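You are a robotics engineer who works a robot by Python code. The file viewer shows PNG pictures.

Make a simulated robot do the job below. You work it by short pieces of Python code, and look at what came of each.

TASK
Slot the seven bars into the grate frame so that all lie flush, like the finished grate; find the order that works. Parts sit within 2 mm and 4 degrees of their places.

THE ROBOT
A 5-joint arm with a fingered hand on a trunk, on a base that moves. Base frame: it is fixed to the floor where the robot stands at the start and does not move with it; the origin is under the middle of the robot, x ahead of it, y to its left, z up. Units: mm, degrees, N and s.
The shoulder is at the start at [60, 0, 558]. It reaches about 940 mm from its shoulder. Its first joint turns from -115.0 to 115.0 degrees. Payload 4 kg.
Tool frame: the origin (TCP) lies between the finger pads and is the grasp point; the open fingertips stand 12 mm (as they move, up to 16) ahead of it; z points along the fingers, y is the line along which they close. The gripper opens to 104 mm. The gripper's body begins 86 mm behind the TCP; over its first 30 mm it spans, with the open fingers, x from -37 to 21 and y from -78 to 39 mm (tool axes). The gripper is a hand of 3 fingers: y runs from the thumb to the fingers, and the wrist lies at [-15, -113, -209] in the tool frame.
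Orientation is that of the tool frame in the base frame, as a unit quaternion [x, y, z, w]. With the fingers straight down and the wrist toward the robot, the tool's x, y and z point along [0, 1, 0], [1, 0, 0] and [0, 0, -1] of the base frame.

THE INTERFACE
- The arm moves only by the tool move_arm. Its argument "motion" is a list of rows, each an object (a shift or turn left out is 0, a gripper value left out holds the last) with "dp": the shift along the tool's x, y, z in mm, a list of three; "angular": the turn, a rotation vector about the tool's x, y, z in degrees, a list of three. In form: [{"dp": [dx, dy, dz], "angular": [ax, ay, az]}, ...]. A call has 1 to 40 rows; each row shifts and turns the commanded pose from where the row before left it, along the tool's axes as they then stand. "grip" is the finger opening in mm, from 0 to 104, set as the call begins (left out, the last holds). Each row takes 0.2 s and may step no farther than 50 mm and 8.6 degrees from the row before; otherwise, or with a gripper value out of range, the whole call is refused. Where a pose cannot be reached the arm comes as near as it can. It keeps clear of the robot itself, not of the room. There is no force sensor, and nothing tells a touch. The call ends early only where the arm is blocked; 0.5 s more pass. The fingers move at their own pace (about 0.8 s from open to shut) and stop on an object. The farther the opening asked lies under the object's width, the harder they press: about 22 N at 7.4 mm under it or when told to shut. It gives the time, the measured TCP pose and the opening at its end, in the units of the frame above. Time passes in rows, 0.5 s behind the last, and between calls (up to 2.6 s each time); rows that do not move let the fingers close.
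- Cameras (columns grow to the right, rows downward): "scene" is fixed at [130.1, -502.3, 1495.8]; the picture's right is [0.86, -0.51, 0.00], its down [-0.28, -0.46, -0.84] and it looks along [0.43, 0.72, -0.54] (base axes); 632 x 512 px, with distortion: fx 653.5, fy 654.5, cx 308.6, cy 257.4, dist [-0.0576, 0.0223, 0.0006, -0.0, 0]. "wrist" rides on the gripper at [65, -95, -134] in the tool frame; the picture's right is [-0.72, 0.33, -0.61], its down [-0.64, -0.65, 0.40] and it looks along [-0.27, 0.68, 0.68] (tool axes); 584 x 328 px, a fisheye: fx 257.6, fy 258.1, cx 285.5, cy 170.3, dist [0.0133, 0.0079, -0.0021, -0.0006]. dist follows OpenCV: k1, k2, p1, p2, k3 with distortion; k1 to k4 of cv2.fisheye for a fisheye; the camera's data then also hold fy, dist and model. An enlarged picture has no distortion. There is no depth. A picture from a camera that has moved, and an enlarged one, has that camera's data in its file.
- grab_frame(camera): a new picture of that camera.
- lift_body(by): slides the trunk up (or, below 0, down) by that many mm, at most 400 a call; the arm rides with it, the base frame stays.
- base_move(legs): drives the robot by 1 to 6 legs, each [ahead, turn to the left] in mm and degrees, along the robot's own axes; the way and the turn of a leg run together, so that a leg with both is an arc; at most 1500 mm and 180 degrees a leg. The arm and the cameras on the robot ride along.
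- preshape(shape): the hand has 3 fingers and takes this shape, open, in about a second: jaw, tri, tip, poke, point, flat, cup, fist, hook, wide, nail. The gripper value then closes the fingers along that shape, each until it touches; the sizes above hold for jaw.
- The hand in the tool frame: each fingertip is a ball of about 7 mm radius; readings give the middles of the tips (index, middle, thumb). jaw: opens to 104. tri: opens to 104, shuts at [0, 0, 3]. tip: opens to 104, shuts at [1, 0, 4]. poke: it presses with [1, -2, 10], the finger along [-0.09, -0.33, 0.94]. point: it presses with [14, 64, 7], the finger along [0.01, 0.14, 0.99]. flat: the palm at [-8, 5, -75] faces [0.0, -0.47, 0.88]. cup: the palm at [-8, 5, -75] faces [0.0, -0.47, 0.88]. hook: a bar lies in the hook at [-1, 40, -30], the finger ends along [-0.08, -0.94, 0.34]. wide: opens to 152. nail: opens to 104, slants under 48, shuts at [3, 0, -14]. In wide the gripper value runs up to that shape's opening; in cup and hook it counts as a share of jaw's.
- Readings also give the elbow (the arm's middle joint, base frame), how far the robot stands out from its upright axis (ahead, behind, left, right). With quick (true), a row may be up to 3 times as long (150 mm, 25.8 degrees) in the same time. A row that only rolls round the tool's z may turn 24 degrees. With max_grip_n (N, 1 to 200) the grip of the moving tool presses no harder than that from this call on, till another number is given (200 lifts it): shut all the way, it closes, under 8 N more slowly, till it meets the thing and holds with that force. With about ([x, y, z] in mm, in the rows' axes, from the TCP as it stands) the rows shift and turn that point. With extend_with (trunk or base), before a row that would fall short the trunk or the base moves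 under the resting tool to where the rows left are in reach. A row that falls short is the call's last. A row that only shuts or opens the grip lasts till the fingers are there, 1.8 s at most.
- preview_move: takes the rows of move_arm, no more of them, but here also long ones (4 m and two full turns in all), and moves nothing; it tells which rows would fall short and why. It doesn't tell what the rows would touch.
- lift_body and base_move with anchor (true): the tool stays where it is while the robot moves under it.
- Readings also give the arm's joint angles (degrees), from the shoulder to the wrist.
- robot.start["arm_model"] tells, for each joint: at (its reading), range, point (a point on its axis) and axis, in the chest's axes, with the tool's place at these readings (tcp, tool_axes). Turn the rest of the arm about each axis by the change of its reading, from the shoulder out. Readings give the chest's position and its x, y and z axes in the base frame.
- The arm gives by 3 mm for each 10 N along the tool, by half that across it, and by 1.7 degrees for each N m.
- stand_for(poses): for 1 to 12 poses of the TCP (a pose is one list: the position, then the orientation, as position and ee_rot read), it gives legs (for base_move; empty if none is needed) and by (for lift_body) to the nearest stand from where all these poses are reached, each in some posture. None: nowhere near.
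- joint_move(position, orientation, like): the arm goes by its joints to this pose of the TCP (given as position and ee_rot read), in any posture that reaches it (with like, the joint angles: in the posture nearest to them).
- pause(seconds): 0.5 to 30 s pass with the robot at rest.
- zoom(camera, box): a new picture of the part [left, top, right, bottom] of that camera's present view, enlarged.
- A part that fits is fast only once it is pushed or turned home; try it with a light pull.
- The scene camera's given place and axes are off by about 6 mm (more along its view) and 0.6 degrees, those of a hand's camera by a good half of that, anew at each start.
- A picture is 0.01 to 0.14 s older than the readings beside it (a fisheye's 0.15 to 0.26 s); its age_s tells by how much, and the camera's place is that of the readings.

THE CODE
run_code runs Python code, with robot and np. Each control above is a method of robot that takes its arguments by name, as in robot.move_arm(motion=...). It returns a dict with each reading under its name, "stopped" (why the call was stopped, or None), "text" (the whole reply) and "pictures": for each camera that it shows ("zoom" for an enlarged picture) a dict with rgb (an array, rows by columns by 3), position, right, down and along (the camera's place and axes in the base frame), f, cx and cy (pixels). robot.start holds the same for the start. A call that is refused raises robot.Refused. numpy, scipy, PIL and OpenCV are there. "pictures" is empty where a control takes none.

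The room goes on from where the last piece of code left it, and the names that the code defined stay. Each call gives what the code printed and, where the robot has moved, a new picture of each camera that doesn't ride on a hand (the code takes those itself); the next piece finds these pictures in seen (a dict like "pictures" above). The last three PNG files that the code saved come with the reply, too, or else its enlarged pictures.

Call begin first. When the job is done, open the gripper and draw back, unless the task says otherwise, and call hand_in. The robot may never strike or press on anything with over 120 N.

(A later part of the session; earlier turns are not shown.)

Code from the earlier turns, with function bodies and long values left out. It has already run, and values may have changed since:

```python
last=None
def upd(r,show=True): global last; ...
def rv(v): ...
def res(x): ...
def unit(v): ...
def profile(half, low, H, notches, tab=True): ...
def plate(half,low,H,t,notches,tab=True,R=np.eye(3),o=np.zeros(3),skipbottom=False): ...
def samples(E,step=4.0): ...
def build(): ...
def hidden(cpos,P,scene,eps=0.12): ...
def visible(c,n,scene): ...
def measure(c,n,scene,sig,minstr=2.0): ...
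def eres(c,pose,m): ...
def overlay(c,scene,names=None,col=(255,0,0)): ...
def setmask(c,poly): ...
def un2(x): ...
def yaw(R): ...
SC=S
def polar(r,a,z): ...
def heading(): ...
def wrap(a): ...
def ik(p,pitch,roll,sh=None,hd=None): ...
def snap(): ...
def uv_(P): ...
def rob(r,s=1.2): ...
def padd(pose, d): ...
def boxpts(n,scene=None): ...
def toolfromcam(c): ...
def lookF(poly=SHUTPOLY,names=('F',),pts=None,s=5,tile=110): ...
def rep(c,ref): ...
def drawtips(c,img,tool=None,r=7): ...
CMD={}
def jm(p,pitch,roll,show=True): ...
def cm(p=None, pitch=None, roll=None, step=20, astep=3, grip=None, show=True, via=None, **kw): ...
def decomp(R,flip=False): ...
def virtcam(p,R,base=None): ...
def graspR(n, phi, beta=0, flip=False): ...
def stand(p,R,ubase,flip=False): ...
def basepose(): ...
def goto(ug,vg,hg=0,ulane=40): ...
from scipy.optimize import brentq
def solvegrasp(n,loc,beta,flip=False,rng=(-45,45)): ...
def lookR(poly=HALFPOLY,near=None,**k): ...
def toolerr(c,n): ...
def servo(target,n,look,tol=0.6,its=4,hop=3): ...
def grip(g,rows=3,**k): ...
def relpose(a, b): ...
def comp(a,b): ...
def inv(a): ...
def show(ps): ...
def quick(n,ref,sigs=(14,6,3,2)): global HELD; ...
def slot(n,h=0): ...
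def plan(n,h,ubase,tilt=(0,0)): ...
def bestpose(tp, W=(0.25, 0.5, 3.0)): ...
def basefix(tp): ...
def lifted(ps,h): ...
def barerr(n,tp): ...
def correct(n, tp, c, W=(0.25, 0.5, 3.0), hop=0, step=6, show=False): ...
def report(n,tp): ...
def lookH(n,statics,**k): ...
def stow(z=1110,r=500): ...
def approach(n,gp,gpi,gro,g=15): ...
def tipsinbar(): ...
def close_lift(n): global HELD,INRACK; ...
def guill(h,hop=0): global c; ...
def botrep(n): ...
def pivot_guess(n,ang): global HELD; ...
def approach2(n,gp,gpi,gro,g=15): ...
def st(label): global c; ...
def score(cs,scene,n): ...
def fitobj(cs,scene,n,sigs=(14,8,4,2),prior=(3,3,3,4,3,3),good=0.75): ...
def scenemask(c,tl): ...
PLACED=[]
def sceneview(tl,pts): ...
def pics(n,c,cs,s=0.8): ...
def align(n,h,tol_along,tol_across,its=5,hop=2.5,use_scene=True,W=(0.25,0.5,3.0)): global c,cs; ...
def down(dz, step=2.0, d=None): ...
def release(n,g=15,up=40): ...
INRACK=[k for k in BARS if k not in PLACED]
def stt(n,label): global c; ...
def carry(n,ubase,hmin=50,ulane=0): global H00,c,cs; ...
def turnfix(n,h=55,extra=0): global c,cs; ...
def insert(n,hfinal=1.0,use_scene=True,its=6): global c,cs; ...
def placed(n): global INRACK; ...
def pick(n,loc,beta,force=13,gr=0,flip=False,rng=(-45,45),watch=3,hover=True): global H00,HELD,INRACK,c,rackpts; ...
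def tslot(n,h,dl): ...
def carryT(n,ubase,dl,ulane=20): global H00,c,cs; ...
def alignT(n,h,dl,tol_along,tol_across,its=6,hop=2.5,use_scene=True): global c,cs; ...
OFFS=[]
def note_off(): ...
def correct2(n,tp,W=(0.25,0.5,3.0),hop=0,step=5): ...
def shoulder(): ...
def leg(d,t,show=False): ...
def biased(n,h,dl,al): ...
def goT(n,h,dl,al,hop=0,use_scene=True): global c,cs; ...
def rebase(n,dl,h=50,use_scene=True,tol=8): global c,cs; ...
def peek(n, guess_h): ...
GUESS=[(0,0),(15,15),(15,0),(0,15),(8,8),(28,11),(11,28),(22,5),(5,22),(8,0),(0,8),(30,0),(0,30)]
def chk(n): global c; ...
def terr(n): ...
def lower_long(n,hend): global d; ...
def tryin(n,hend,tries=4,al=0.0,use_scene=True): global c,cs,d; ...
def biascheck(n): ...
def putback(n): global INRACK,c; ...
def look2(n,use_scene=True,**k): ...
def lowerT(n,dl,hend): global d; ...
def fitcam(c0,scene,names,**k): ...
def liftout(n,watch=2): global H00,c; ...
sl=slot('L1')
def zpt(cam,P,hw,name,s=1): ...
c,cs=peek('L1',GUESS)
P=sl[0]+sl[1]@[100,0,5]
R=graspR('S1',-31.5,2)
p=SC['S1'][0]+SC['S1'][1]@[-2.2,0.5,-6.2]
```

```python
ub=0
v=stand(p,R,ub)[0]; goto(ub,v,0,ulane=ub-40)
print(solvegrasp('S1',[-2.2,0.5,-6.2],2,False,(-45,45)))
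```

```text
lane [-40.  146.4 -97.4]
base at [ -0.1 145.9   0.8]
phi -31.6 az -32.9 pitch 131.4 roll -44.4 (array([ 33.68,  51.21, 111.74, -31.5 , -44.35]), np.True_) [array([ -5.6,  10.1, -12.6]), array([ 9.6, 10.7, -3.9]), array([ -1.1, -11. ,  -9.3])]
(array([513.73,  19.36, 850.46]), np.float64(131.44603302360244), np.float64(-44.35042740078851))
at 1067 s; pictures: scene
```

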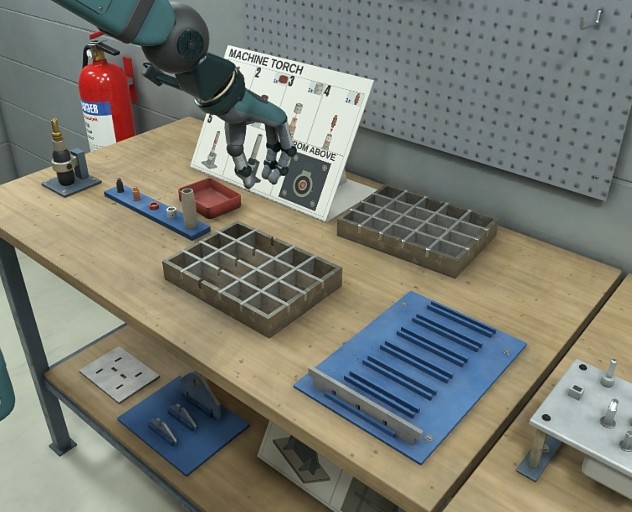

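```python
pick('S1',[-2.2,0.5,-6.2],2,force=10,gr=0,watch=2)
```

```text
phi -31.6 az -32.9 pitch 131.4 roll -44.4 (array([ 33.68,  51.21, 111.74, -31.5 , -44.35]), np.True_) [array([ -5.6,  10.1, -12.6]), array([ 9.6, 10.7, -3.9]), array([ -1.1, -11. ,  -9.3])]
  bar vs model xyz [-0.01  0.01 -0.  ] rot [-0.07 -0.   -0.  ] (107, 107, 0.36, 0.94, np.float64(0.8))
phi -31.5 az -32.8 pitch 131.5 roll -44.3 (array([ 33.64,  51.35, 111.57, -31.44, -44.28]), np.True_) [array([ -5.6,  10.1, -12.6]), array([ 9.6, 10.7, -4. ]), array([ -1.1, -11. ,  -9.3])]
  hover err (array([-0.31, -1.22, -0.4 ]), array([-0.07,  0.1 , -0.15])) (97, 97, 0.23, 0.95)
  err in bar axes [0.57 0.6  0.76] (79, 79, 0.32, 0.94)
  err in bar axes [-0.2  -0.01 -0.15] (79, 79, 0.17, 0.91)
t 1077.8 pos [513.9, 19.6, 849.8] grip 0.0 q [33.6, 44.9, 123.7, -37.0, -44.2] base [-45.4, 137.9, 20.2] chest [-48.5, 137.5, 1161.0] stop None
  tips [[7.3, 6.5, 5.4], [-11.6, 7.9, 5.0], [1.2, -8.2, 3.0]]
t 1078.9 pos [513.9, 19.7, 849.9] grip 0.0 q [33.6, 44.9, 123.8, -37.1, -44.1] base [-45.3, 137.9, 20.2] chest [-48.4, 137.4, 1161.0] stop None
  in-hand change xyz [-0.17  0.18 -0.35] rot [ 0.35 -0.11 -0.14] (92, 92, 0.18, 0.97, np.float64(0.86)) None
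closed xyz [ 0.08  0.41 -0.1 ] rot [ 0.44 -0.15 -0.17]
  tips in bar [[-5.8, 6.9, -14.3], [8.1, 8.5, -4.1], [-1.6, -7.9, -9.4]] open 0.0
  in-hand change xyz [-0.42 -0.23 -0.39] rot [-0.84 -0.46  0.65] (102, 102, 0.17, 0.98, np.float64(0.88)) None
up5 xyz [0.23 0.62 3.93] rot [-0.47 -0.59  0.46]
  tips in bar [[-5.4, 7.4, -13.7], [8.6, 8.7, -3.7], [-1.4, -8.3, -9.4]] open 0.0
  in-hand change xyz [-0.02 -0.13  0.01] rot [ 0.09 -0.73 -0.55] (133, 133, 0.18, 0.98, np.float64(0.9)) None
up14 xyz [-0.26  0.08 13.11] rot [-0.39 -1.29 -0.09]
  tips in bar [[-4.2, 7.7, -12.6], [8.5, 8.9, -3.8], [-1.4, -8.2, -9.4]] open 0.0
1089.9 xyz [ 0.03 -0.   -0.01] rot [ 0.04  0.02 -0.01] (0.16, 0.98) [[5.5, 6.8, 5.2], [-9.9, 8.1, 4.0], [1.4, -9.0, 3.2]] 0.0
1095.9 xyz [0.49 0.05 0.16] rot [-0.24 -0.04  0.28] (0.16, 0.98) [[5.5, 6.8, 5.2], [-9.9, 8.1, 4.0], [0.0, -8.7, 3.4]] 0.0
  in-hand change xyz [ 0.01  0.   -0.  ] rot [ 0.01 -0.02 -0.02] (131, 132, 0.16, 0.98, np.float64(0.89)) None
end xyz [ 0.18  0.1  13.28] rot [-0.63 -1.35  0.16]
  tips in bar [[-4.7, 7.7, -12.7], [8.0, 8.9, -3.9], [-0.6, -7.9, -9.0]] open 0.0
at 1096 s; pictures: scene, a.png
```

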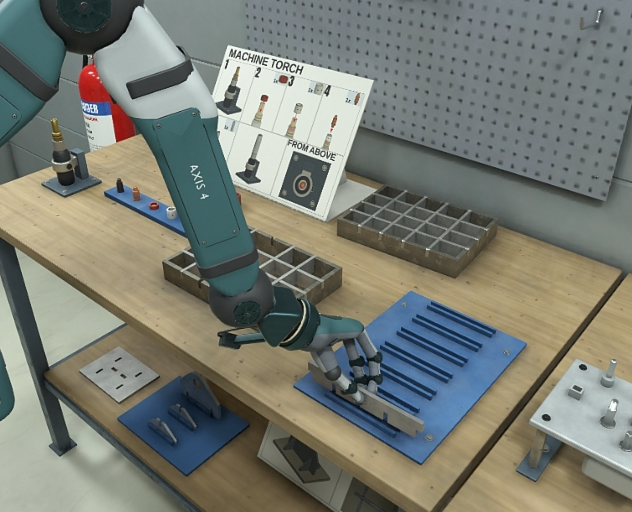

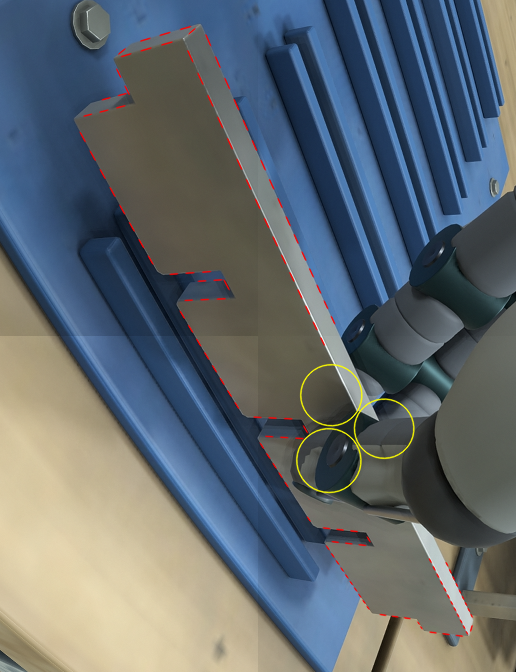

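```python
for ub in (90,110,130):
    for dl in (-5,-3,0): print(dl,end=' '); plan('S1',20,ub,(0,dl))
```

```text
-5 stand u 90 v -427.8 az 55.30 pitch 129.1 roll -47.7 [-55.3   78.39  41.76   8.99 -47.7 ] True reach 652
-3 stand u 90 v -464.7 az 56.66 pitch 130.3 roll -45.6 [-56.66  87.7   22.04  20.54 -45.56] True reach 685
0 stand u 90 v -529.9 az 58.86 pitch 131.9 roll -42.2 [-58.86  97.84   0.    34.06 -42.22] False reach 744
-5 stand u 110 v -398.9 az 55.30 pitch 129.1 roll -47.7 [-55.3   71.86  55.56   1.72 -47.7 ] True reach 618
-3 stand u 110 v -434.2 az 56.66 pitch 130.3 roll -45.6 [-56.66  77.41  43.11   9.75 -45.56] True reach 649
0 stand u 110 v -496.8 az 58.86 pitch 131.9 roll -42.2 [-58.86  98.27   0.    33.63 -42.22] False reach 706
-5 stand u 130 v -370.0 az 55.30 pitch 129.1 roll -47.7 [-55.3   66.73  66.72  -4.32 -47.7 ] True reach 583
-3 stand u 130 v -403.8 az 56.66 pitch 130.3 roll -45.6 [-56.66  70.82  57.04   2.41 -45.56] True reach 613
0 stand u 130 v -463.7 az 58.86 pitch 131.9 roll -42.2 [-58.86  81.35  34.04  16.51 -42.22] True reach 667
at 1096 s; pictures: none, as the robot has not moved
```

```python
carryT('S1',110,-5); OFFS.clear(); note_off(); d=terr('S1')
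```

```text
1103.0 xyz [0.3  0.01 0.07] rot [-1.19  1.09  0.99] (0.22, 0.94) [[5.5, 6.8, 5.2], [-11.4, 8.4, 4.4], [0.0, -8.7, 3.4]] 0.0
stand u 110 v -375.6 az 54.31 pitch 127.5 roll -47.9 [-54.31  68.89  63.03  -4.46 -47.87] True reach 595
  lane [  22.  -371.3  -87.7]
base at [ 108.8 -373.4   -2. ]
1116.3 xyz [0.71 0.04 0.21] rot [-1.74  0.55  1.84] (0.17, 0.99) [[6.0, 5.8, 5.4], [-11.1, 7.4, 4.2], [-1.1, -9.8, 2.3]] 0.0
  tips in bar [[-5.4, 7.3, -13.2], [8.8, 7.9, -3.4], [-1.1, -8.8, -8.0]] open 0.0
basefix 3.1841151395279343 -3.832537568930267
(np.float64(3.1841151395279343), np.float64(-3.832537568930267)) [0.31 0.09 0.  ] (array([-56.41,  48.28,  65.31,  13.49, -46.53]), np.True_) (array([-56.41,  68.61,  63.69,  -5.23, -46.53]), np.True_)
 wrist (812, 828, 0.57, 0.87) (127, 130, 0.28, 0.94, np.float64(0.75))  t 1121.8  along -1.14 | across L -0.58 R 1.99 | height L 53.8 R 62.7 | rot [-0.33 -2.69  0.77]
   in-hand change xyz [ 1.15  0.6  -1.18] rot [-0.41  2.04  0.92]
(np.float64(28.9740946824162), np.float64(-35.66628647978455)) (array([510.45, 411.4 , 876.09]), np.float64(123.82159318733294), np.float64(-45.42988941875428), array([2.99, 0.9 , 0.04]))
   T: along(mouth) -0.57 | across [-0.53  0.64  1.94] | height [53.97 58.01 62.52] | tilt [-0.33 -2.69  0.77] | tips [[-7.3, 7.5, 45.7], [6.2, 9.5, 57.0], [-3.4, -7.8, 49.6]]
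at 1122 s; pictures: scene, a.png, b.png
```

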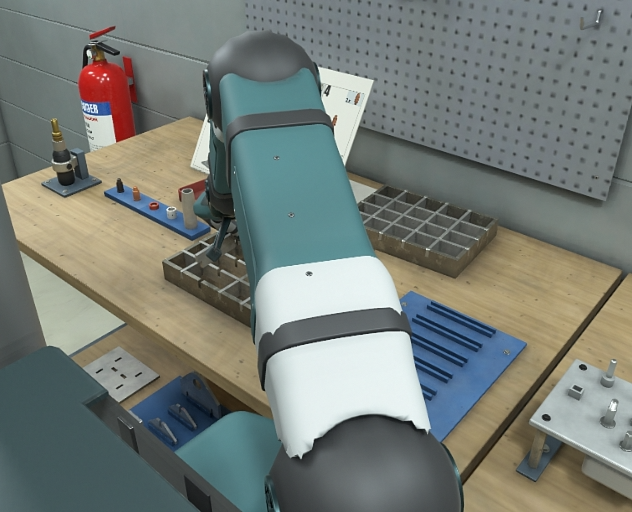

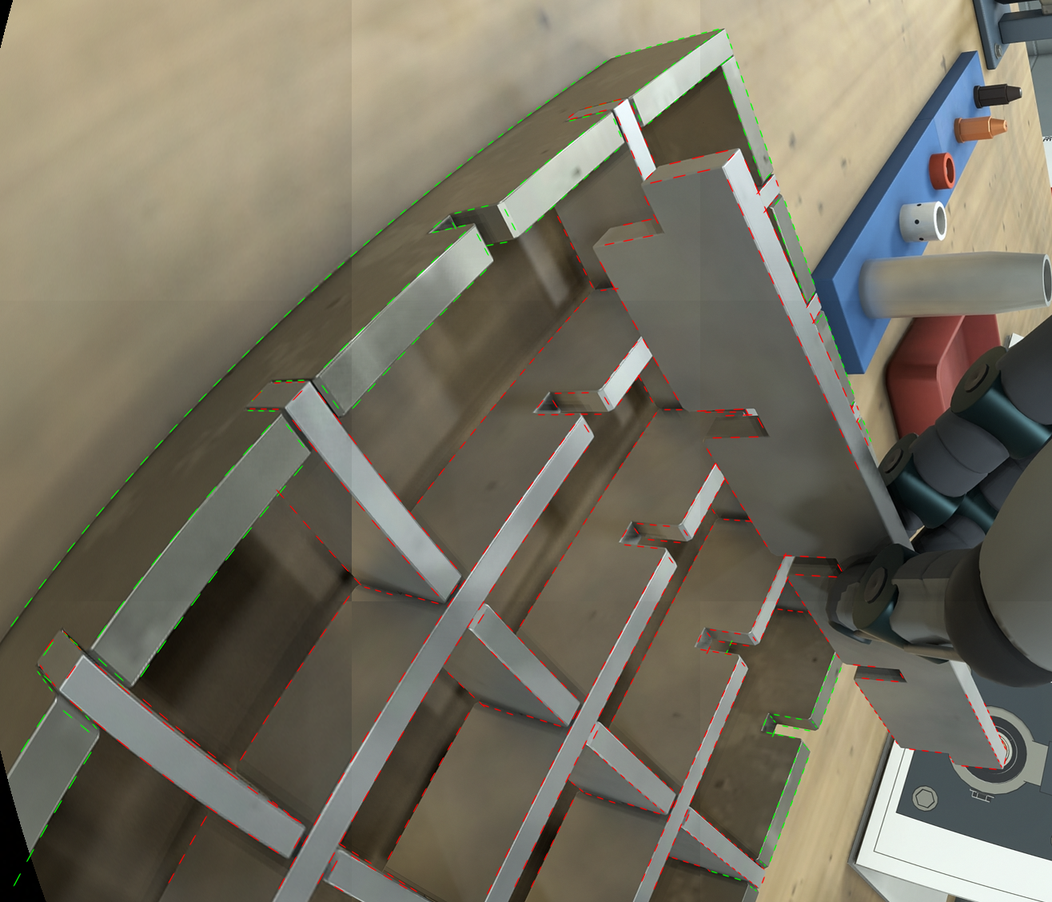

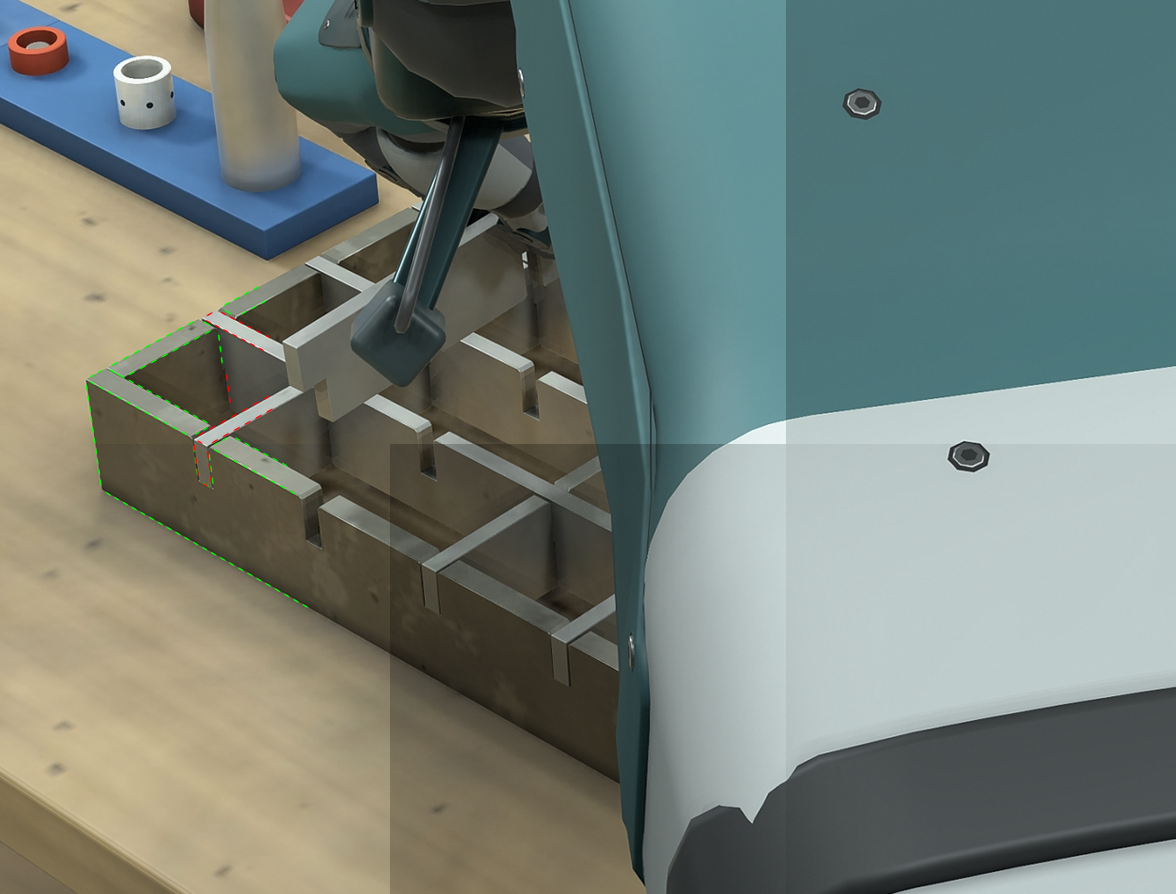

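```python
upd(robot.pause(seconds=3),False); c,cs=look2('S1',False); note_off(); d=terr('S1'); tipsinbar()
for dl in (-6,-5,-4,-3,-2,0): print(dl,basefix(tslot('S1',20,dl)),bestpose(tslot('S1',20,dl))[3])
```

```text
 wrist (793, 811, 0.61, 0.86) (130, 131, 0.28, 0.96, np.float64(0.79))  t 1125.3  along -1.69 | across L 1.17 R 1.24 | height L 54.9 R 61.2 | rot [ 0.4  -1.92  0.03]
   in-hand change xyz [-0.41  0.37 -0.25] rot [ 0.66  0.77 -0.78]
   T: along(mouth) -1.28 | across [1.18 1.21 1.24] | height [55.   57.88 61.1 ] | tilt [ 0.4  -1.92  0.03] | tips [[-8.3, 7.4, 46.3], [6.2, 9.4, 57.1], [-3.3, -7.8, 49.6]]
  tips in bar [[-6.5, 6.2, -11.6], [8.4, 8.3, -1.3], [-1.4, -9.0, -8.3]] open 0.0
-6 (np.float64(37.68642592776732), np.float64(-46.73960307653679)) [3.91 1.15 0.05]
-5 (np.float64(29.579213644148957), np.float64(-36.42763653854062)) [3.04 0.92 0.04]
-4 (np.float64(21.22661516179692), np.float64(-25.95607062348209)) [2.17 0.67 0.03]
-3 (np.float64(12.624774549954639), np.float64(-15.32740036350824)) [1.28 0.4  0.02]
-2 (np.float64(3.7700467586635624), np.float64(-4.544170724957341)) [0.38 0.12 0.  ]
0 (np.float64(-14.711341120548665), np.float64(17.475537143418006)) [-1.46 -0.48 -0.02]
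at 1125 s; pictures: scene, 3416_zoom.png, 3417_zoom.png, 3418_zoom.png
```

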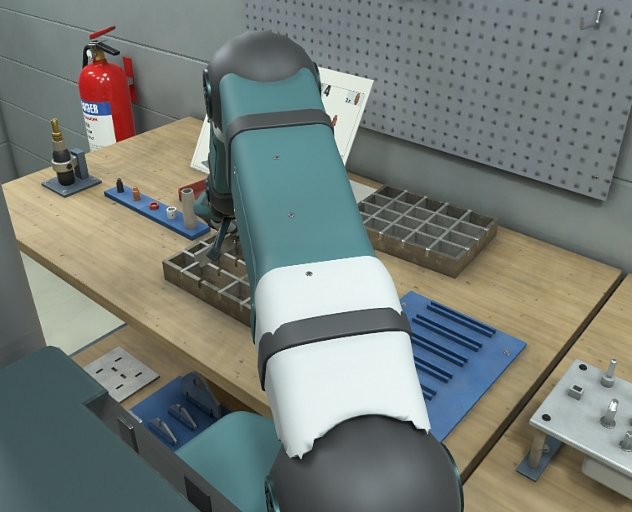

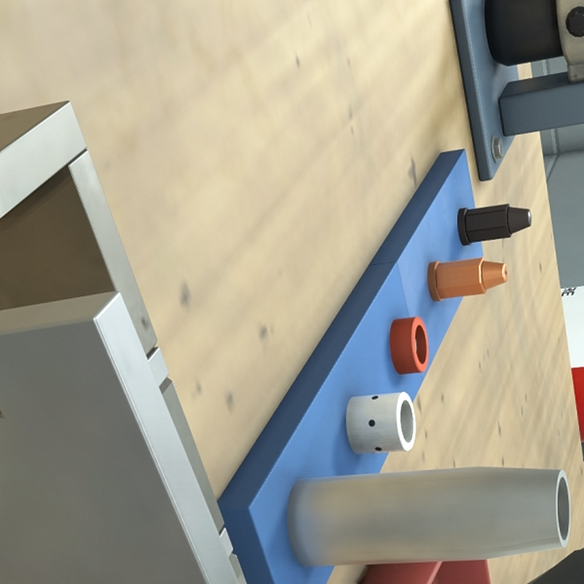

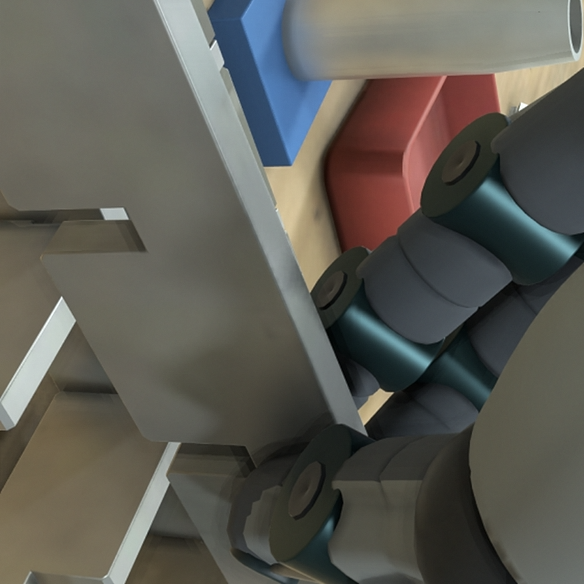

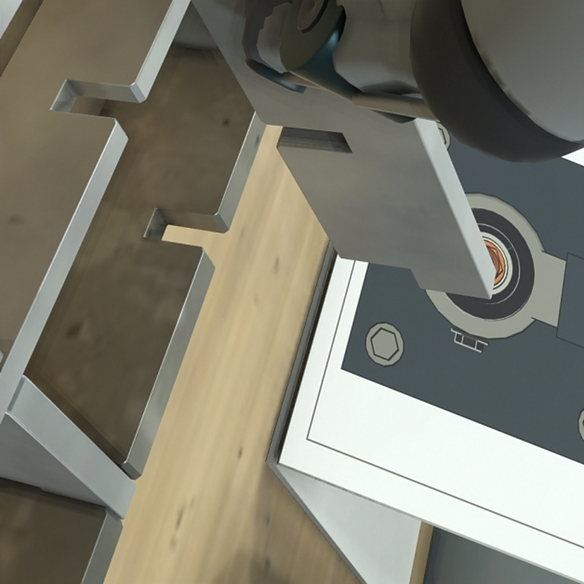

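```python
def dlbest(n,roll=0.5):
    f=lambda dl: bestpose(tslot(n,20,dl))[3][0]-roll
    return brentq(f,-9,6)
OFFS[:]=OFFS[-1:]
n='S1'
d=goT(n,40,dlbest(n),0.3,use_scene=False)
d=goT(n,35.5,dlbest(n),0.3,use_scene=False)
for it in range(3):
    if np.abs(d[:3,1]).max()<0.9: break
    d=goT(n,35.5,dlbest(n),0.3,hop=2,use_scene=False)
if np.abs(d[:3,1]).max()<1.3:
    d=goT(n,26,dlbest(n),0.2,use_scene=False)
tipsinbar(); pics(n,c,None)
```

```text
wrist (775, 790, 0.57, 0.82) (125, 131, 0.3, 0.95, np.float64(0.74))  t 1127.0  along 0.77 | across L 1.26 R 0.73 | height L 39.1 R 45.2 | rot [ 0.38 -1.85 -0.16]
   in-hand change xyz [-0.01 -0.08  0.04] rot [ 0.06  0.09 -0.08]
   T: along(mouth) 1.16 | across [1.25 1.01 0.74] | height [39.23 42.   45.11] | tilt [ 0.38 -1.85 -0.16] | tips [[-5.7, 7.2, 30.4], [8.7, 9.3, 41.2], [-0.8, -7.9, 33.7]]
 wrist (730, 745, 0.57, 0.84) (125, 131, 0.26, 0.94, np.float64(0.74))  t 1128.1  along -0.51 | across L 0.82 R 0.31 | height L 33.4 R 39.5 | rot [ 0.48 -1.82 -0.14]
   in-hand change xyz [-0.02 -0.04  0.01] rot [ 0.08 -0.02 -0.02]
   T: along(mouth) -0.12 | across [0.81 0.58 0.32] | height [33.54 36.28 39.33] | tilt [ 0.48 -1.82 -0.14] | tips [[-7.0, 6.8, 24.6], [7.5, 8.9, 35.4], [-2.1, -8.4, 28.0]]
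 wrist (741, 746, 0.51, 0.88) (127, 129, 0.28, 0.92, np.float64(0.77))  t 1129.9  along 0.40 | across L 1.06 R -0.67 | height L 20.9 R 32.2 | rot [ 1.57 -3.43 -0.48]
   in-hand change xyz [-0.43 -0.38  0.09] rot [ 1.19 -1.17 -0.64]
   T: along(mouth) 1.13 | across [ 1.03  0.24 -0.64] | height [21.11 26.24 31.99] | tilt [ 1.57 -3.43 -0.48] | tips [[-6.0, 6.5, 14.6], [8.3, 8.7, 25.5], [-1.0, -8.7, 18.0]]
  tips in bar [[-6.3, 6.3, -11.7], [8.7, 8.9, -1.8], [-1.0, -8.7, -8.2]] open 0.0
at 1130 s; pictures: scene, a.png
```

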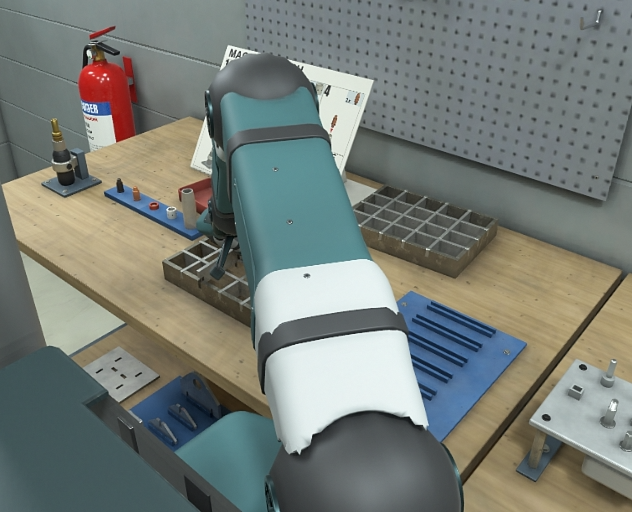

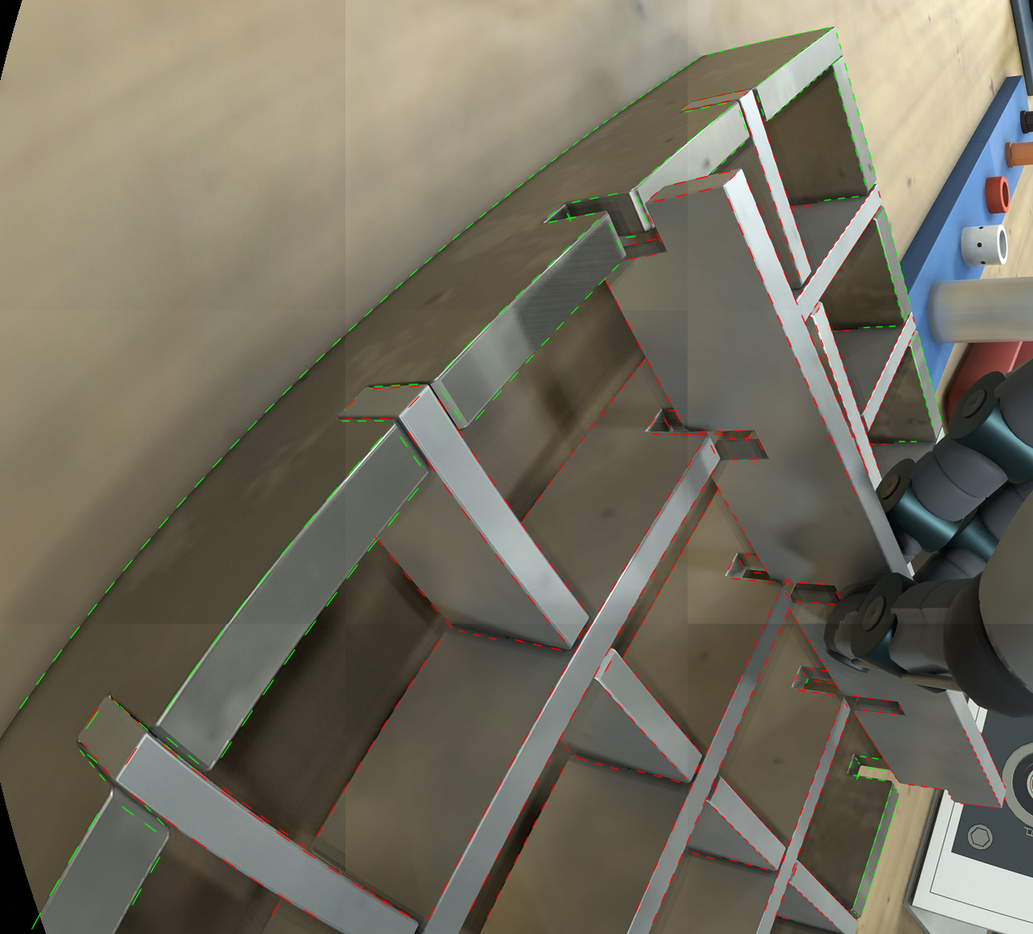

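```python
print(dlbest(n))
d=goT(n,25,dlbest(n),0.0,hop=1.5,use_scene=False)
tipsinbar(); pics(n,c,None)
```

```text
-3.206033786309377
 wrist (744, 752, 0.48, 0.88) (124, 126, 0.27, 0.91, np.float64(0.76))  t 1131.0  along 0.48 | across L 0.60 R -0.27 | height L 19.4 R 31.8 | rot [ 1.87 -3.72 -0.2 ]
   in-hand change xyz [-0.03 -0.   -0.13] rot [ 1.57 -0.28 -0.45]
   T: along(mouth) 1.27 | across [ 0.58  0.19 -0.25] | height [19.7  25.27 31.5 ] | tilt [ 1.87 -3.72 -0.2 ] | tips [[-6.1, 6.0, 13.6], [7.4, 7.8, 25.0], [-0.9, -9.0, 17.4]]
  tips in bar [[-6.4, 6.0, -11.8], [7.8, 8.1, -1.3], [-0.9, -8.9, -7.9]] open 0.0
at 1131 s; pictures: scene, a.png
```

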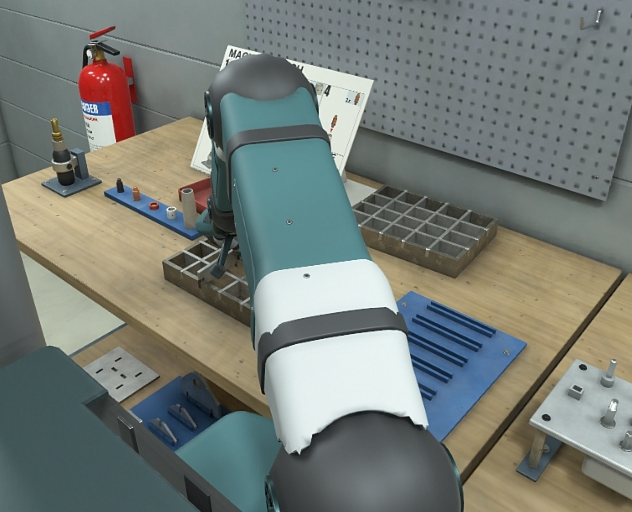

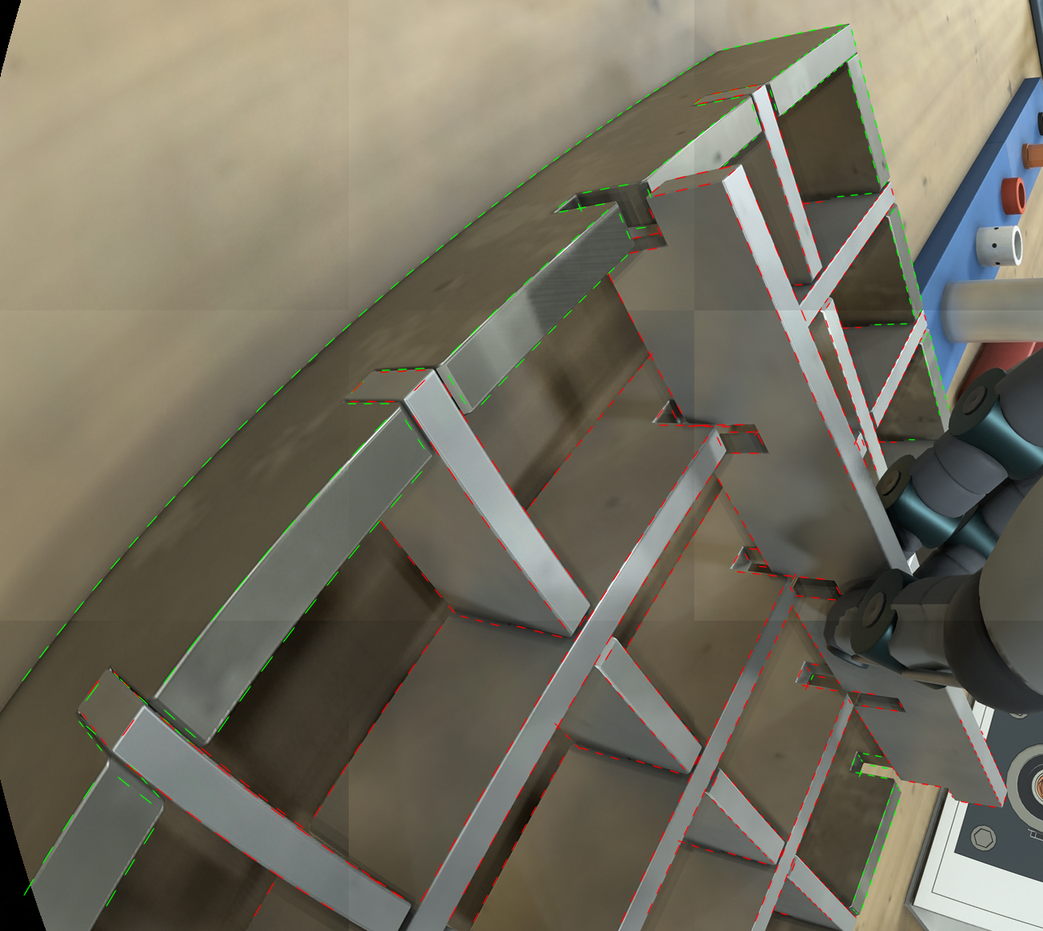

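```python
print(np.round(OFFS,2))
sd=slot(n)[1][:,0]; ad=slot(n)[1][:,1]
cm(CMD['p']-1.3*sd-0.3*ad,show=False); c,cs=look2(n,False); note_off(); d=terr(n); tipsinbar(); pics(n,c,None)
```

```text
[[-0.74 -0.03 -0.95 -0.18  0.12 -0.12]
 [-0.18  1.3   1.01 -0.21  0.21 -0.21]
 [-0.94  1.06  0.79 -0.18  0.39 -0.3 ]
 [-0.03  1.25  0.54 -0.05 -0.01 -0.08]
 [ 0.6   1.02  0.78 -0.1  -0.17  0.  ]]
 wrist (737, 743, 0.51, 0.86) (128, 130, 0.33, 0.92, np.float64(0.75))  t 1132.6  along -0.66 | across L 2.76 R -3.80 | height L 21.5 R 30.0 | rot [ 0.27 -2.57 -1.97]
   in-hand change xyz [ 0.49 -0.01  0.47] rot [-1.67  1.09 -1.78]
   T: along(mouth) -0.11 | across [ 2.62 -0.34 -3.66] | height [21.65 25.49 29.79] | tilt [ 0.27 -2.57 -1.97] | tips [[-7.0, 6.6, 14.1], [7.6, 7.9, 24.8], [-3.1, -8.1, 17.3]]
  tips in bar [[-6.4, 6.9, -11.4], [8.6, 8.7, -1.4], [-1.9, -7.6, -8.3]] open 0.0
at 1133 s; pictures: scene, a.png
```

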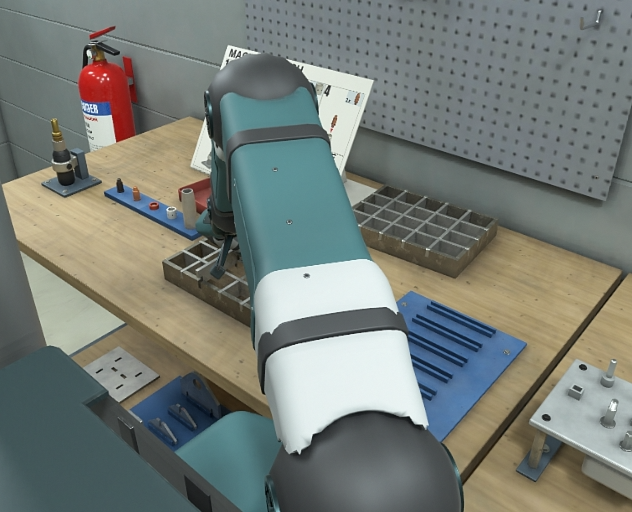

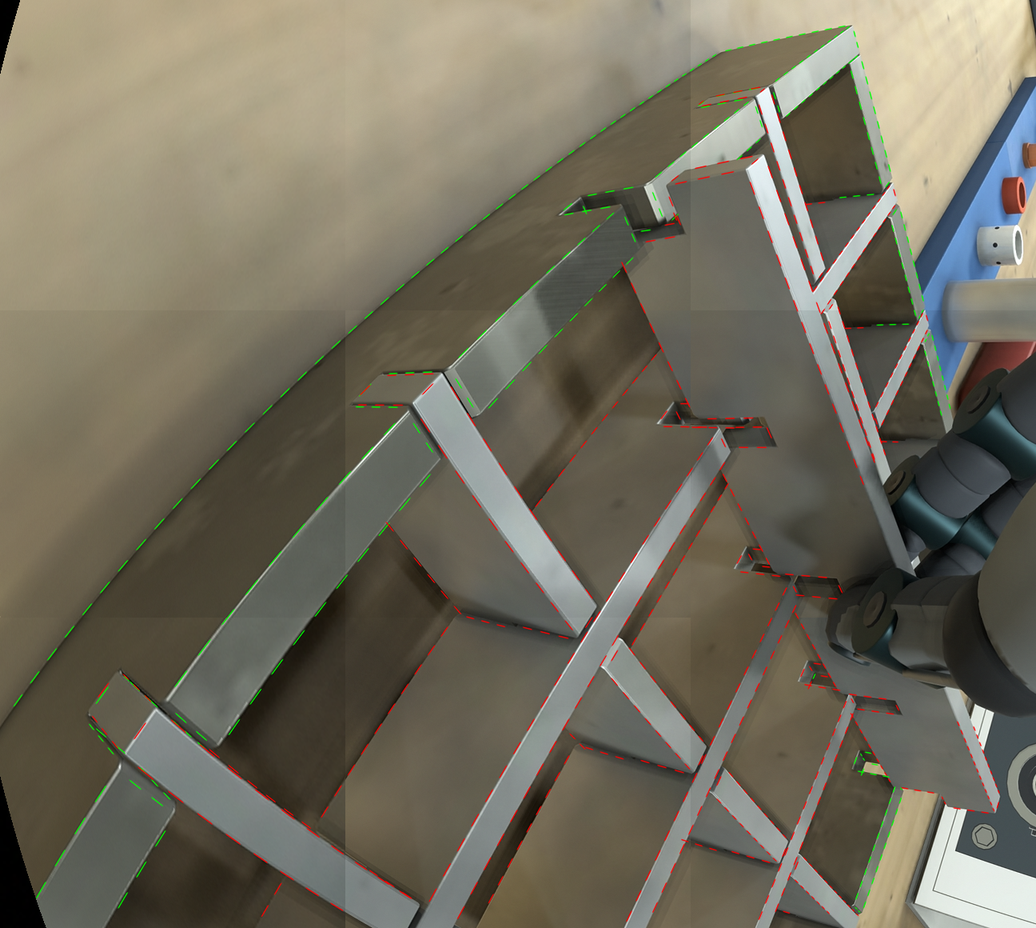

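```python
print(CMD['pitch'],CMD['roll'])
for dl in (-6,-5,-4,-3,-2,-1,0): print(dl,basefix(tslot('S1',20,dl)),bestpose(tslot('S1',20,dl))[1:])
```

```text
128.18314046041579 -47.76556760143189
-6 (np.float64(9.458779902579897), np.float64(-11.41352079596135)) (np.float64(125.90196445086772), np.float64(-50.76377137852832), array([0.94, 0.27, 0.01]))
-5 (np.float64(0.7214085514006733), np.float64(-0.8644132985748789)) (np.float64(127.04285158174082), np.float64(-50.64054073073136), array([0.07, 0.02, 0.  ]))
-4 (np.float64(-8.265926684433996), np.float64(9.834878321662488)) (np.float64(128.18711900624584), np.float64(-50.540969468986894), array([-0.81, -0.24, -0.01]))
-3 (np.float64(-17.50601014336403), np.float64(20.68175732919322)) (np.float64(129.33446504395783), np.float64(-50.464799514361516), array([-1.7 , -0.52, -0.02]))
-2 (np.float64(-27.001283370590244), np.float64(31.673577907458608)) (np.float64(130.48465720093068), np.float64(-50.41176208924334), array([-2.61, -0.81, -0.03]))
-1 (np.float64(-36.75379560699302), np.float64(42.80764521068853)) (np.float64(131.63753322526836), np.float64(-50.381582113131316), array([-3.53, -1.11, -0.04]))
0 (np.float64(-46.765151154617996), np.float64(54.08121543143996)) (np.float64(132.79300096313008), np.float64(-50.37398239291866), array([-4.46, -1.42, -0.05]))
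at 1133 s; pictures: none, as the robot has not moved
```

```python
d=goT(n,27,-4.5,0.3,hop=1.5,use_scene=False); tipsinbar(); pics(n,c,None)
```

```text
wrist (729, 735, 0.48, 0.86) (131, 133, 0.31, 0.95, np.float64(0.74))  t 1134.0  along -0.56 | across L 0.12 R 0.37 | height L 21.3 R 33.7 | rot [-1.54 -3.76  0.02]
   in-hand change xyz [ 0.15  0.33 -0.19] rot [-0.94  0.75  0.22]
   T: along(mouth) 0.24 | across [0.13 0.24 0.36] | height [21.55 27.18 33.48] | tilt [-1.54 -3.76  0.02] | tips [[-7.2, 7.1, 15.7], [5.8, 8.9, 25.7], [-3.0, -7.4, 19.3]]
  tips in bar [[-6.4, 6.8, -11.2], [7.2, 8.3, -2.1], [-2.0, -7.8, -8.3]] open 0.0
at 1134 s; pictures: scene, a.png
```

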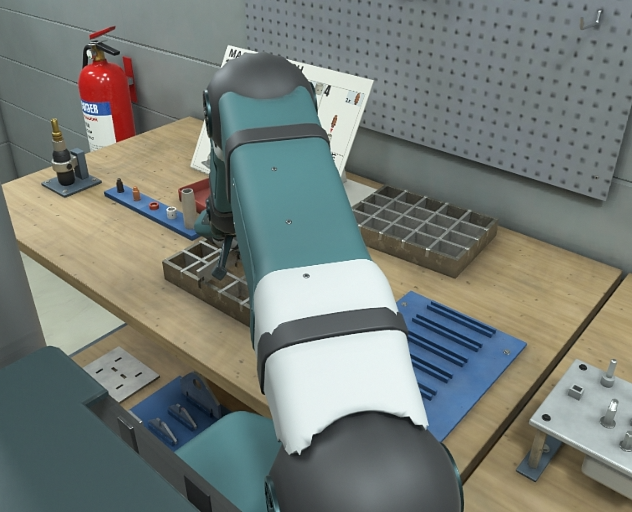

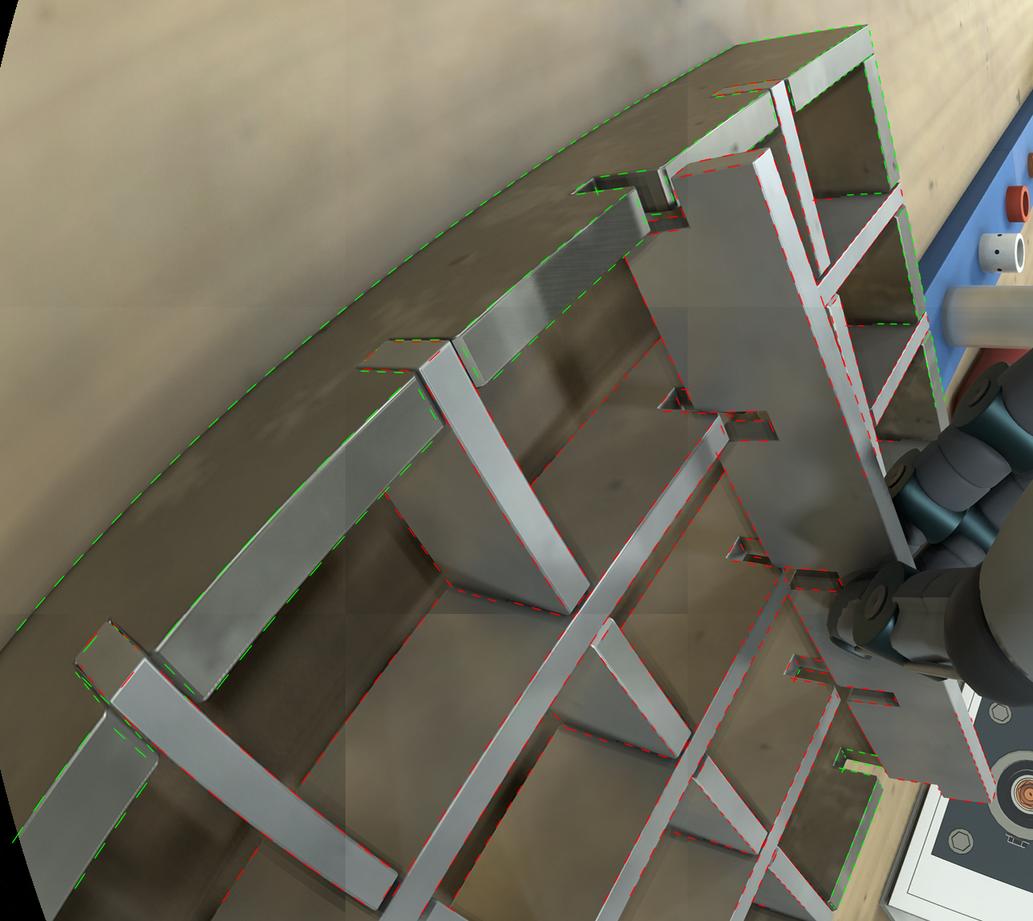

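```python
dl=dlbest(n,0.0); print(dl)
d=goT(n,19.0,max(dl,-4.8),0.1,use_scene=False); tipsinbar(); pics(n,c,None)
```

```text
-4.659290162009629
 wrist (676, 682, 0.44, 0.87) (110, 111, 0.3, 0.95, np.float64(0.76))  t 1135.4  along -0.28 | across L -0.27 R 1.86 | height L 15.7 R 24.3 | rot [-1.36 -2.61  0.61]
   in-hand change xyz [ 0.87  0.42 -0.04] rot [-1.1   2.05  0.67]
   T: along(mouth) 0.27 | across [-0.22  0.74  1.82] | height [15.84 19.74 24.09] | tilt [-1.36 -2.61  0.61] | tips [[-7.3, 7.4, 8.2], [5.5, 9.0, 18.4], [-1.9, -7.0, 12.4]]
  tips in bar [[-6.8, 6.6, -11.3], [6.5, 7.9, -1.6], [-1.4, -8.0, -7.7]] open 0.0
at 1135 s; pictures: scene, a.png
```

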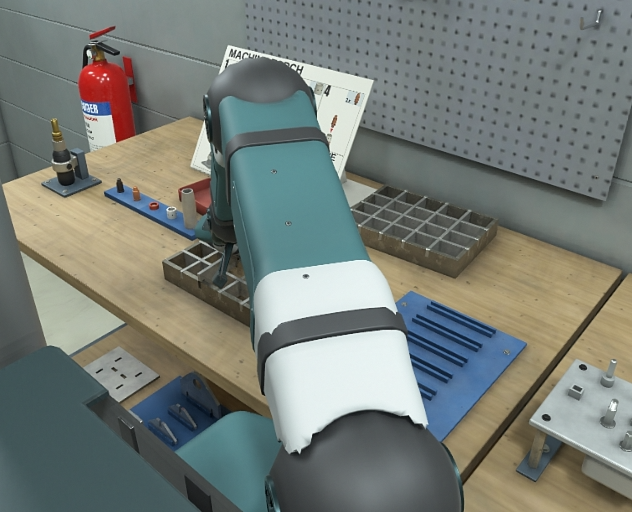

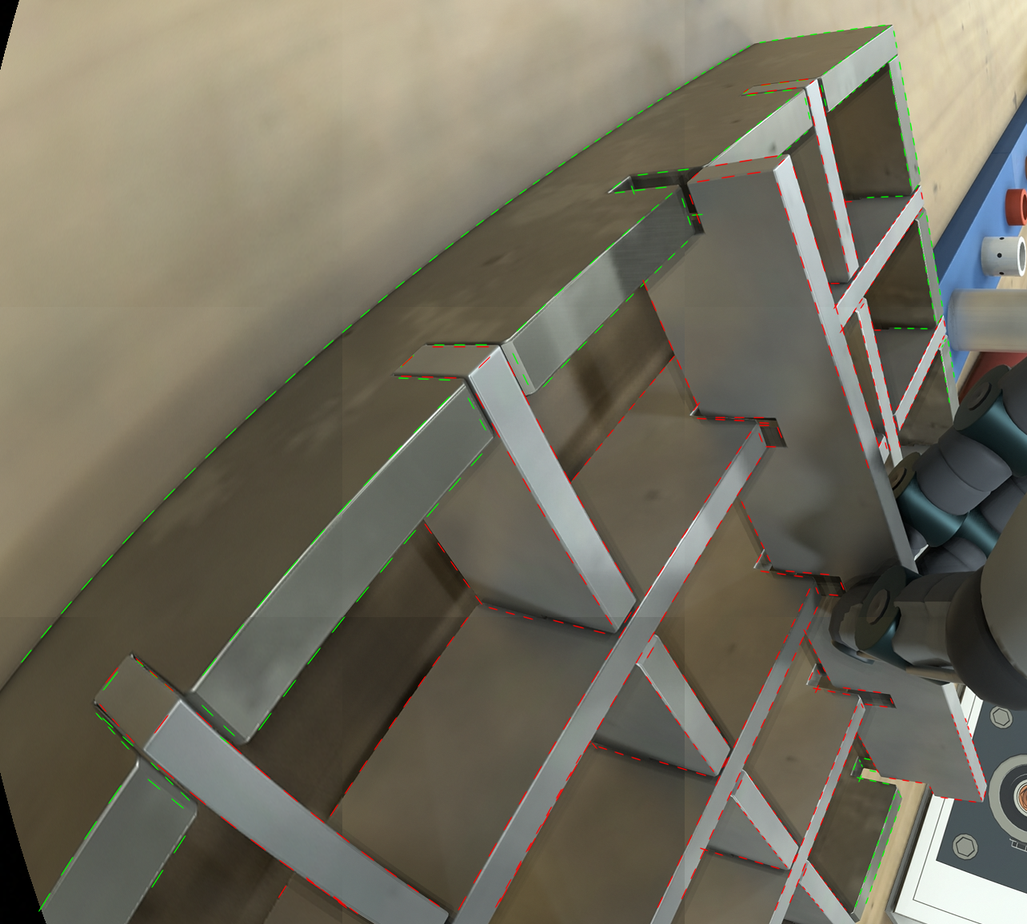

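```python
dl=dlbest(n,0.0); print(dl)
d=goT(n,19.0,max(dl,-4.8),0.1,hop=1.5,use_scene=False); tipsinbar(); pics(n,c,None)
```

```text
-2.5166765972028102
 wrist (663, 670, 0.46, 0.89) (110, 110, 0.29, 0.95, np.float64(0.77))  t 1136.6  along -0.22 | across L -0.16 R 0.67 | height L 15.7 R 24.4 | rot [-0.83 -2.65  0.23]
   in-hand change xyz [0.18 0.21 0.02] rot [-0.73 -0.12  0.3 ]
   T: along(mouth) 0.34 | across [-0.15  0.23  0.65] | height [15.84 19.81 24.25] | tilt [-0.83 -2.65  0.23] | tips [[-7.1, 7.7, 7.2], [5.4, 8.1, 18.6], [-2.1, -7.7, 12.3]]
  tips in bar [[-6.7, 7.4, -12.4], [6.3, 7.6, -1.6], [-1.6, -8.1, -7.8]] open 0.0
at 1137 s; pictures: scene, a.png
```

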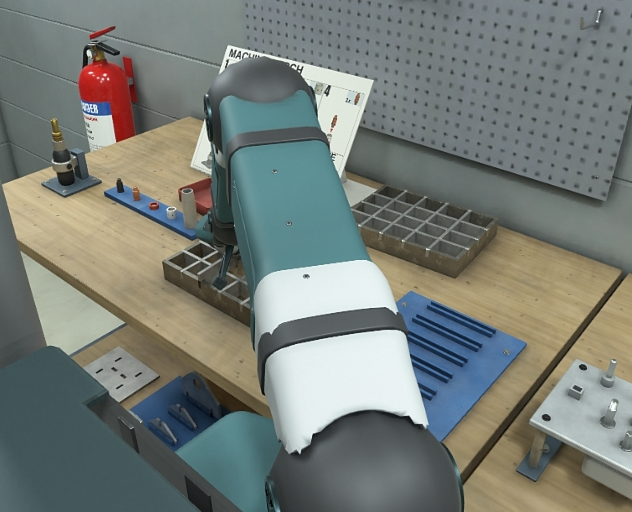

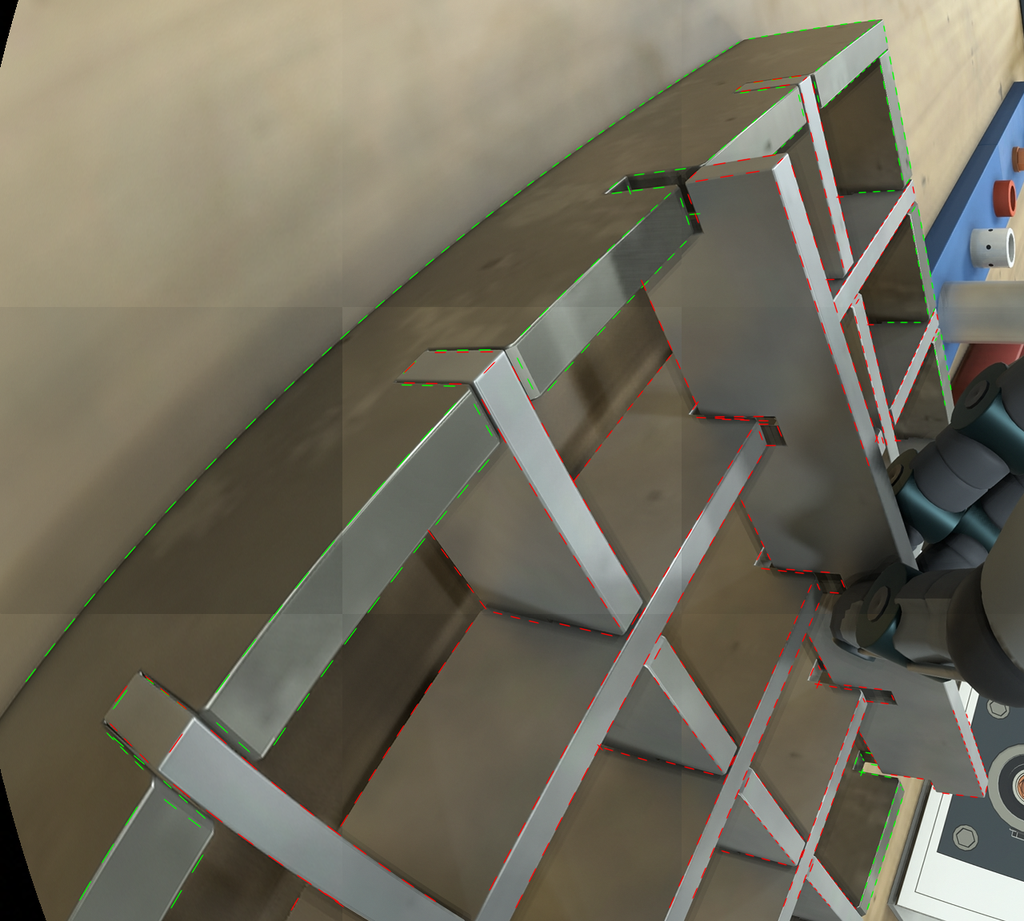

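```python
upd(robot.move_arm(motion=[{'dp':[0,0,0]}]*8,max_grip_n=1.2)); c,cs=peek('S1',GUESS); pics('S1',c,None); print(last['fingertips'])
```

```text
t 1138.4 pos [511.2, 409.4, 875.6] grip 0.0 q [-56.5, 61.8, 78.2, -14.8, -49.5] base [229.7, -318.6, 17.0] chest [225.4, -316.9, 1160.5] stop None
 peek 0.35 (76, 77, 0.31, 0.89)  t 1138.9  along -0.26 | across L -4.26 R -1.56 | height L 15.0 R 14.7 | rot [-8.42  0.05  0.82]
[[6.3, 7.2, 5.2], [-10.9, 7.2, 4.0], [0.0, -9.2, 4.3]]
at 1139 s; pictures: scene, a.png
```

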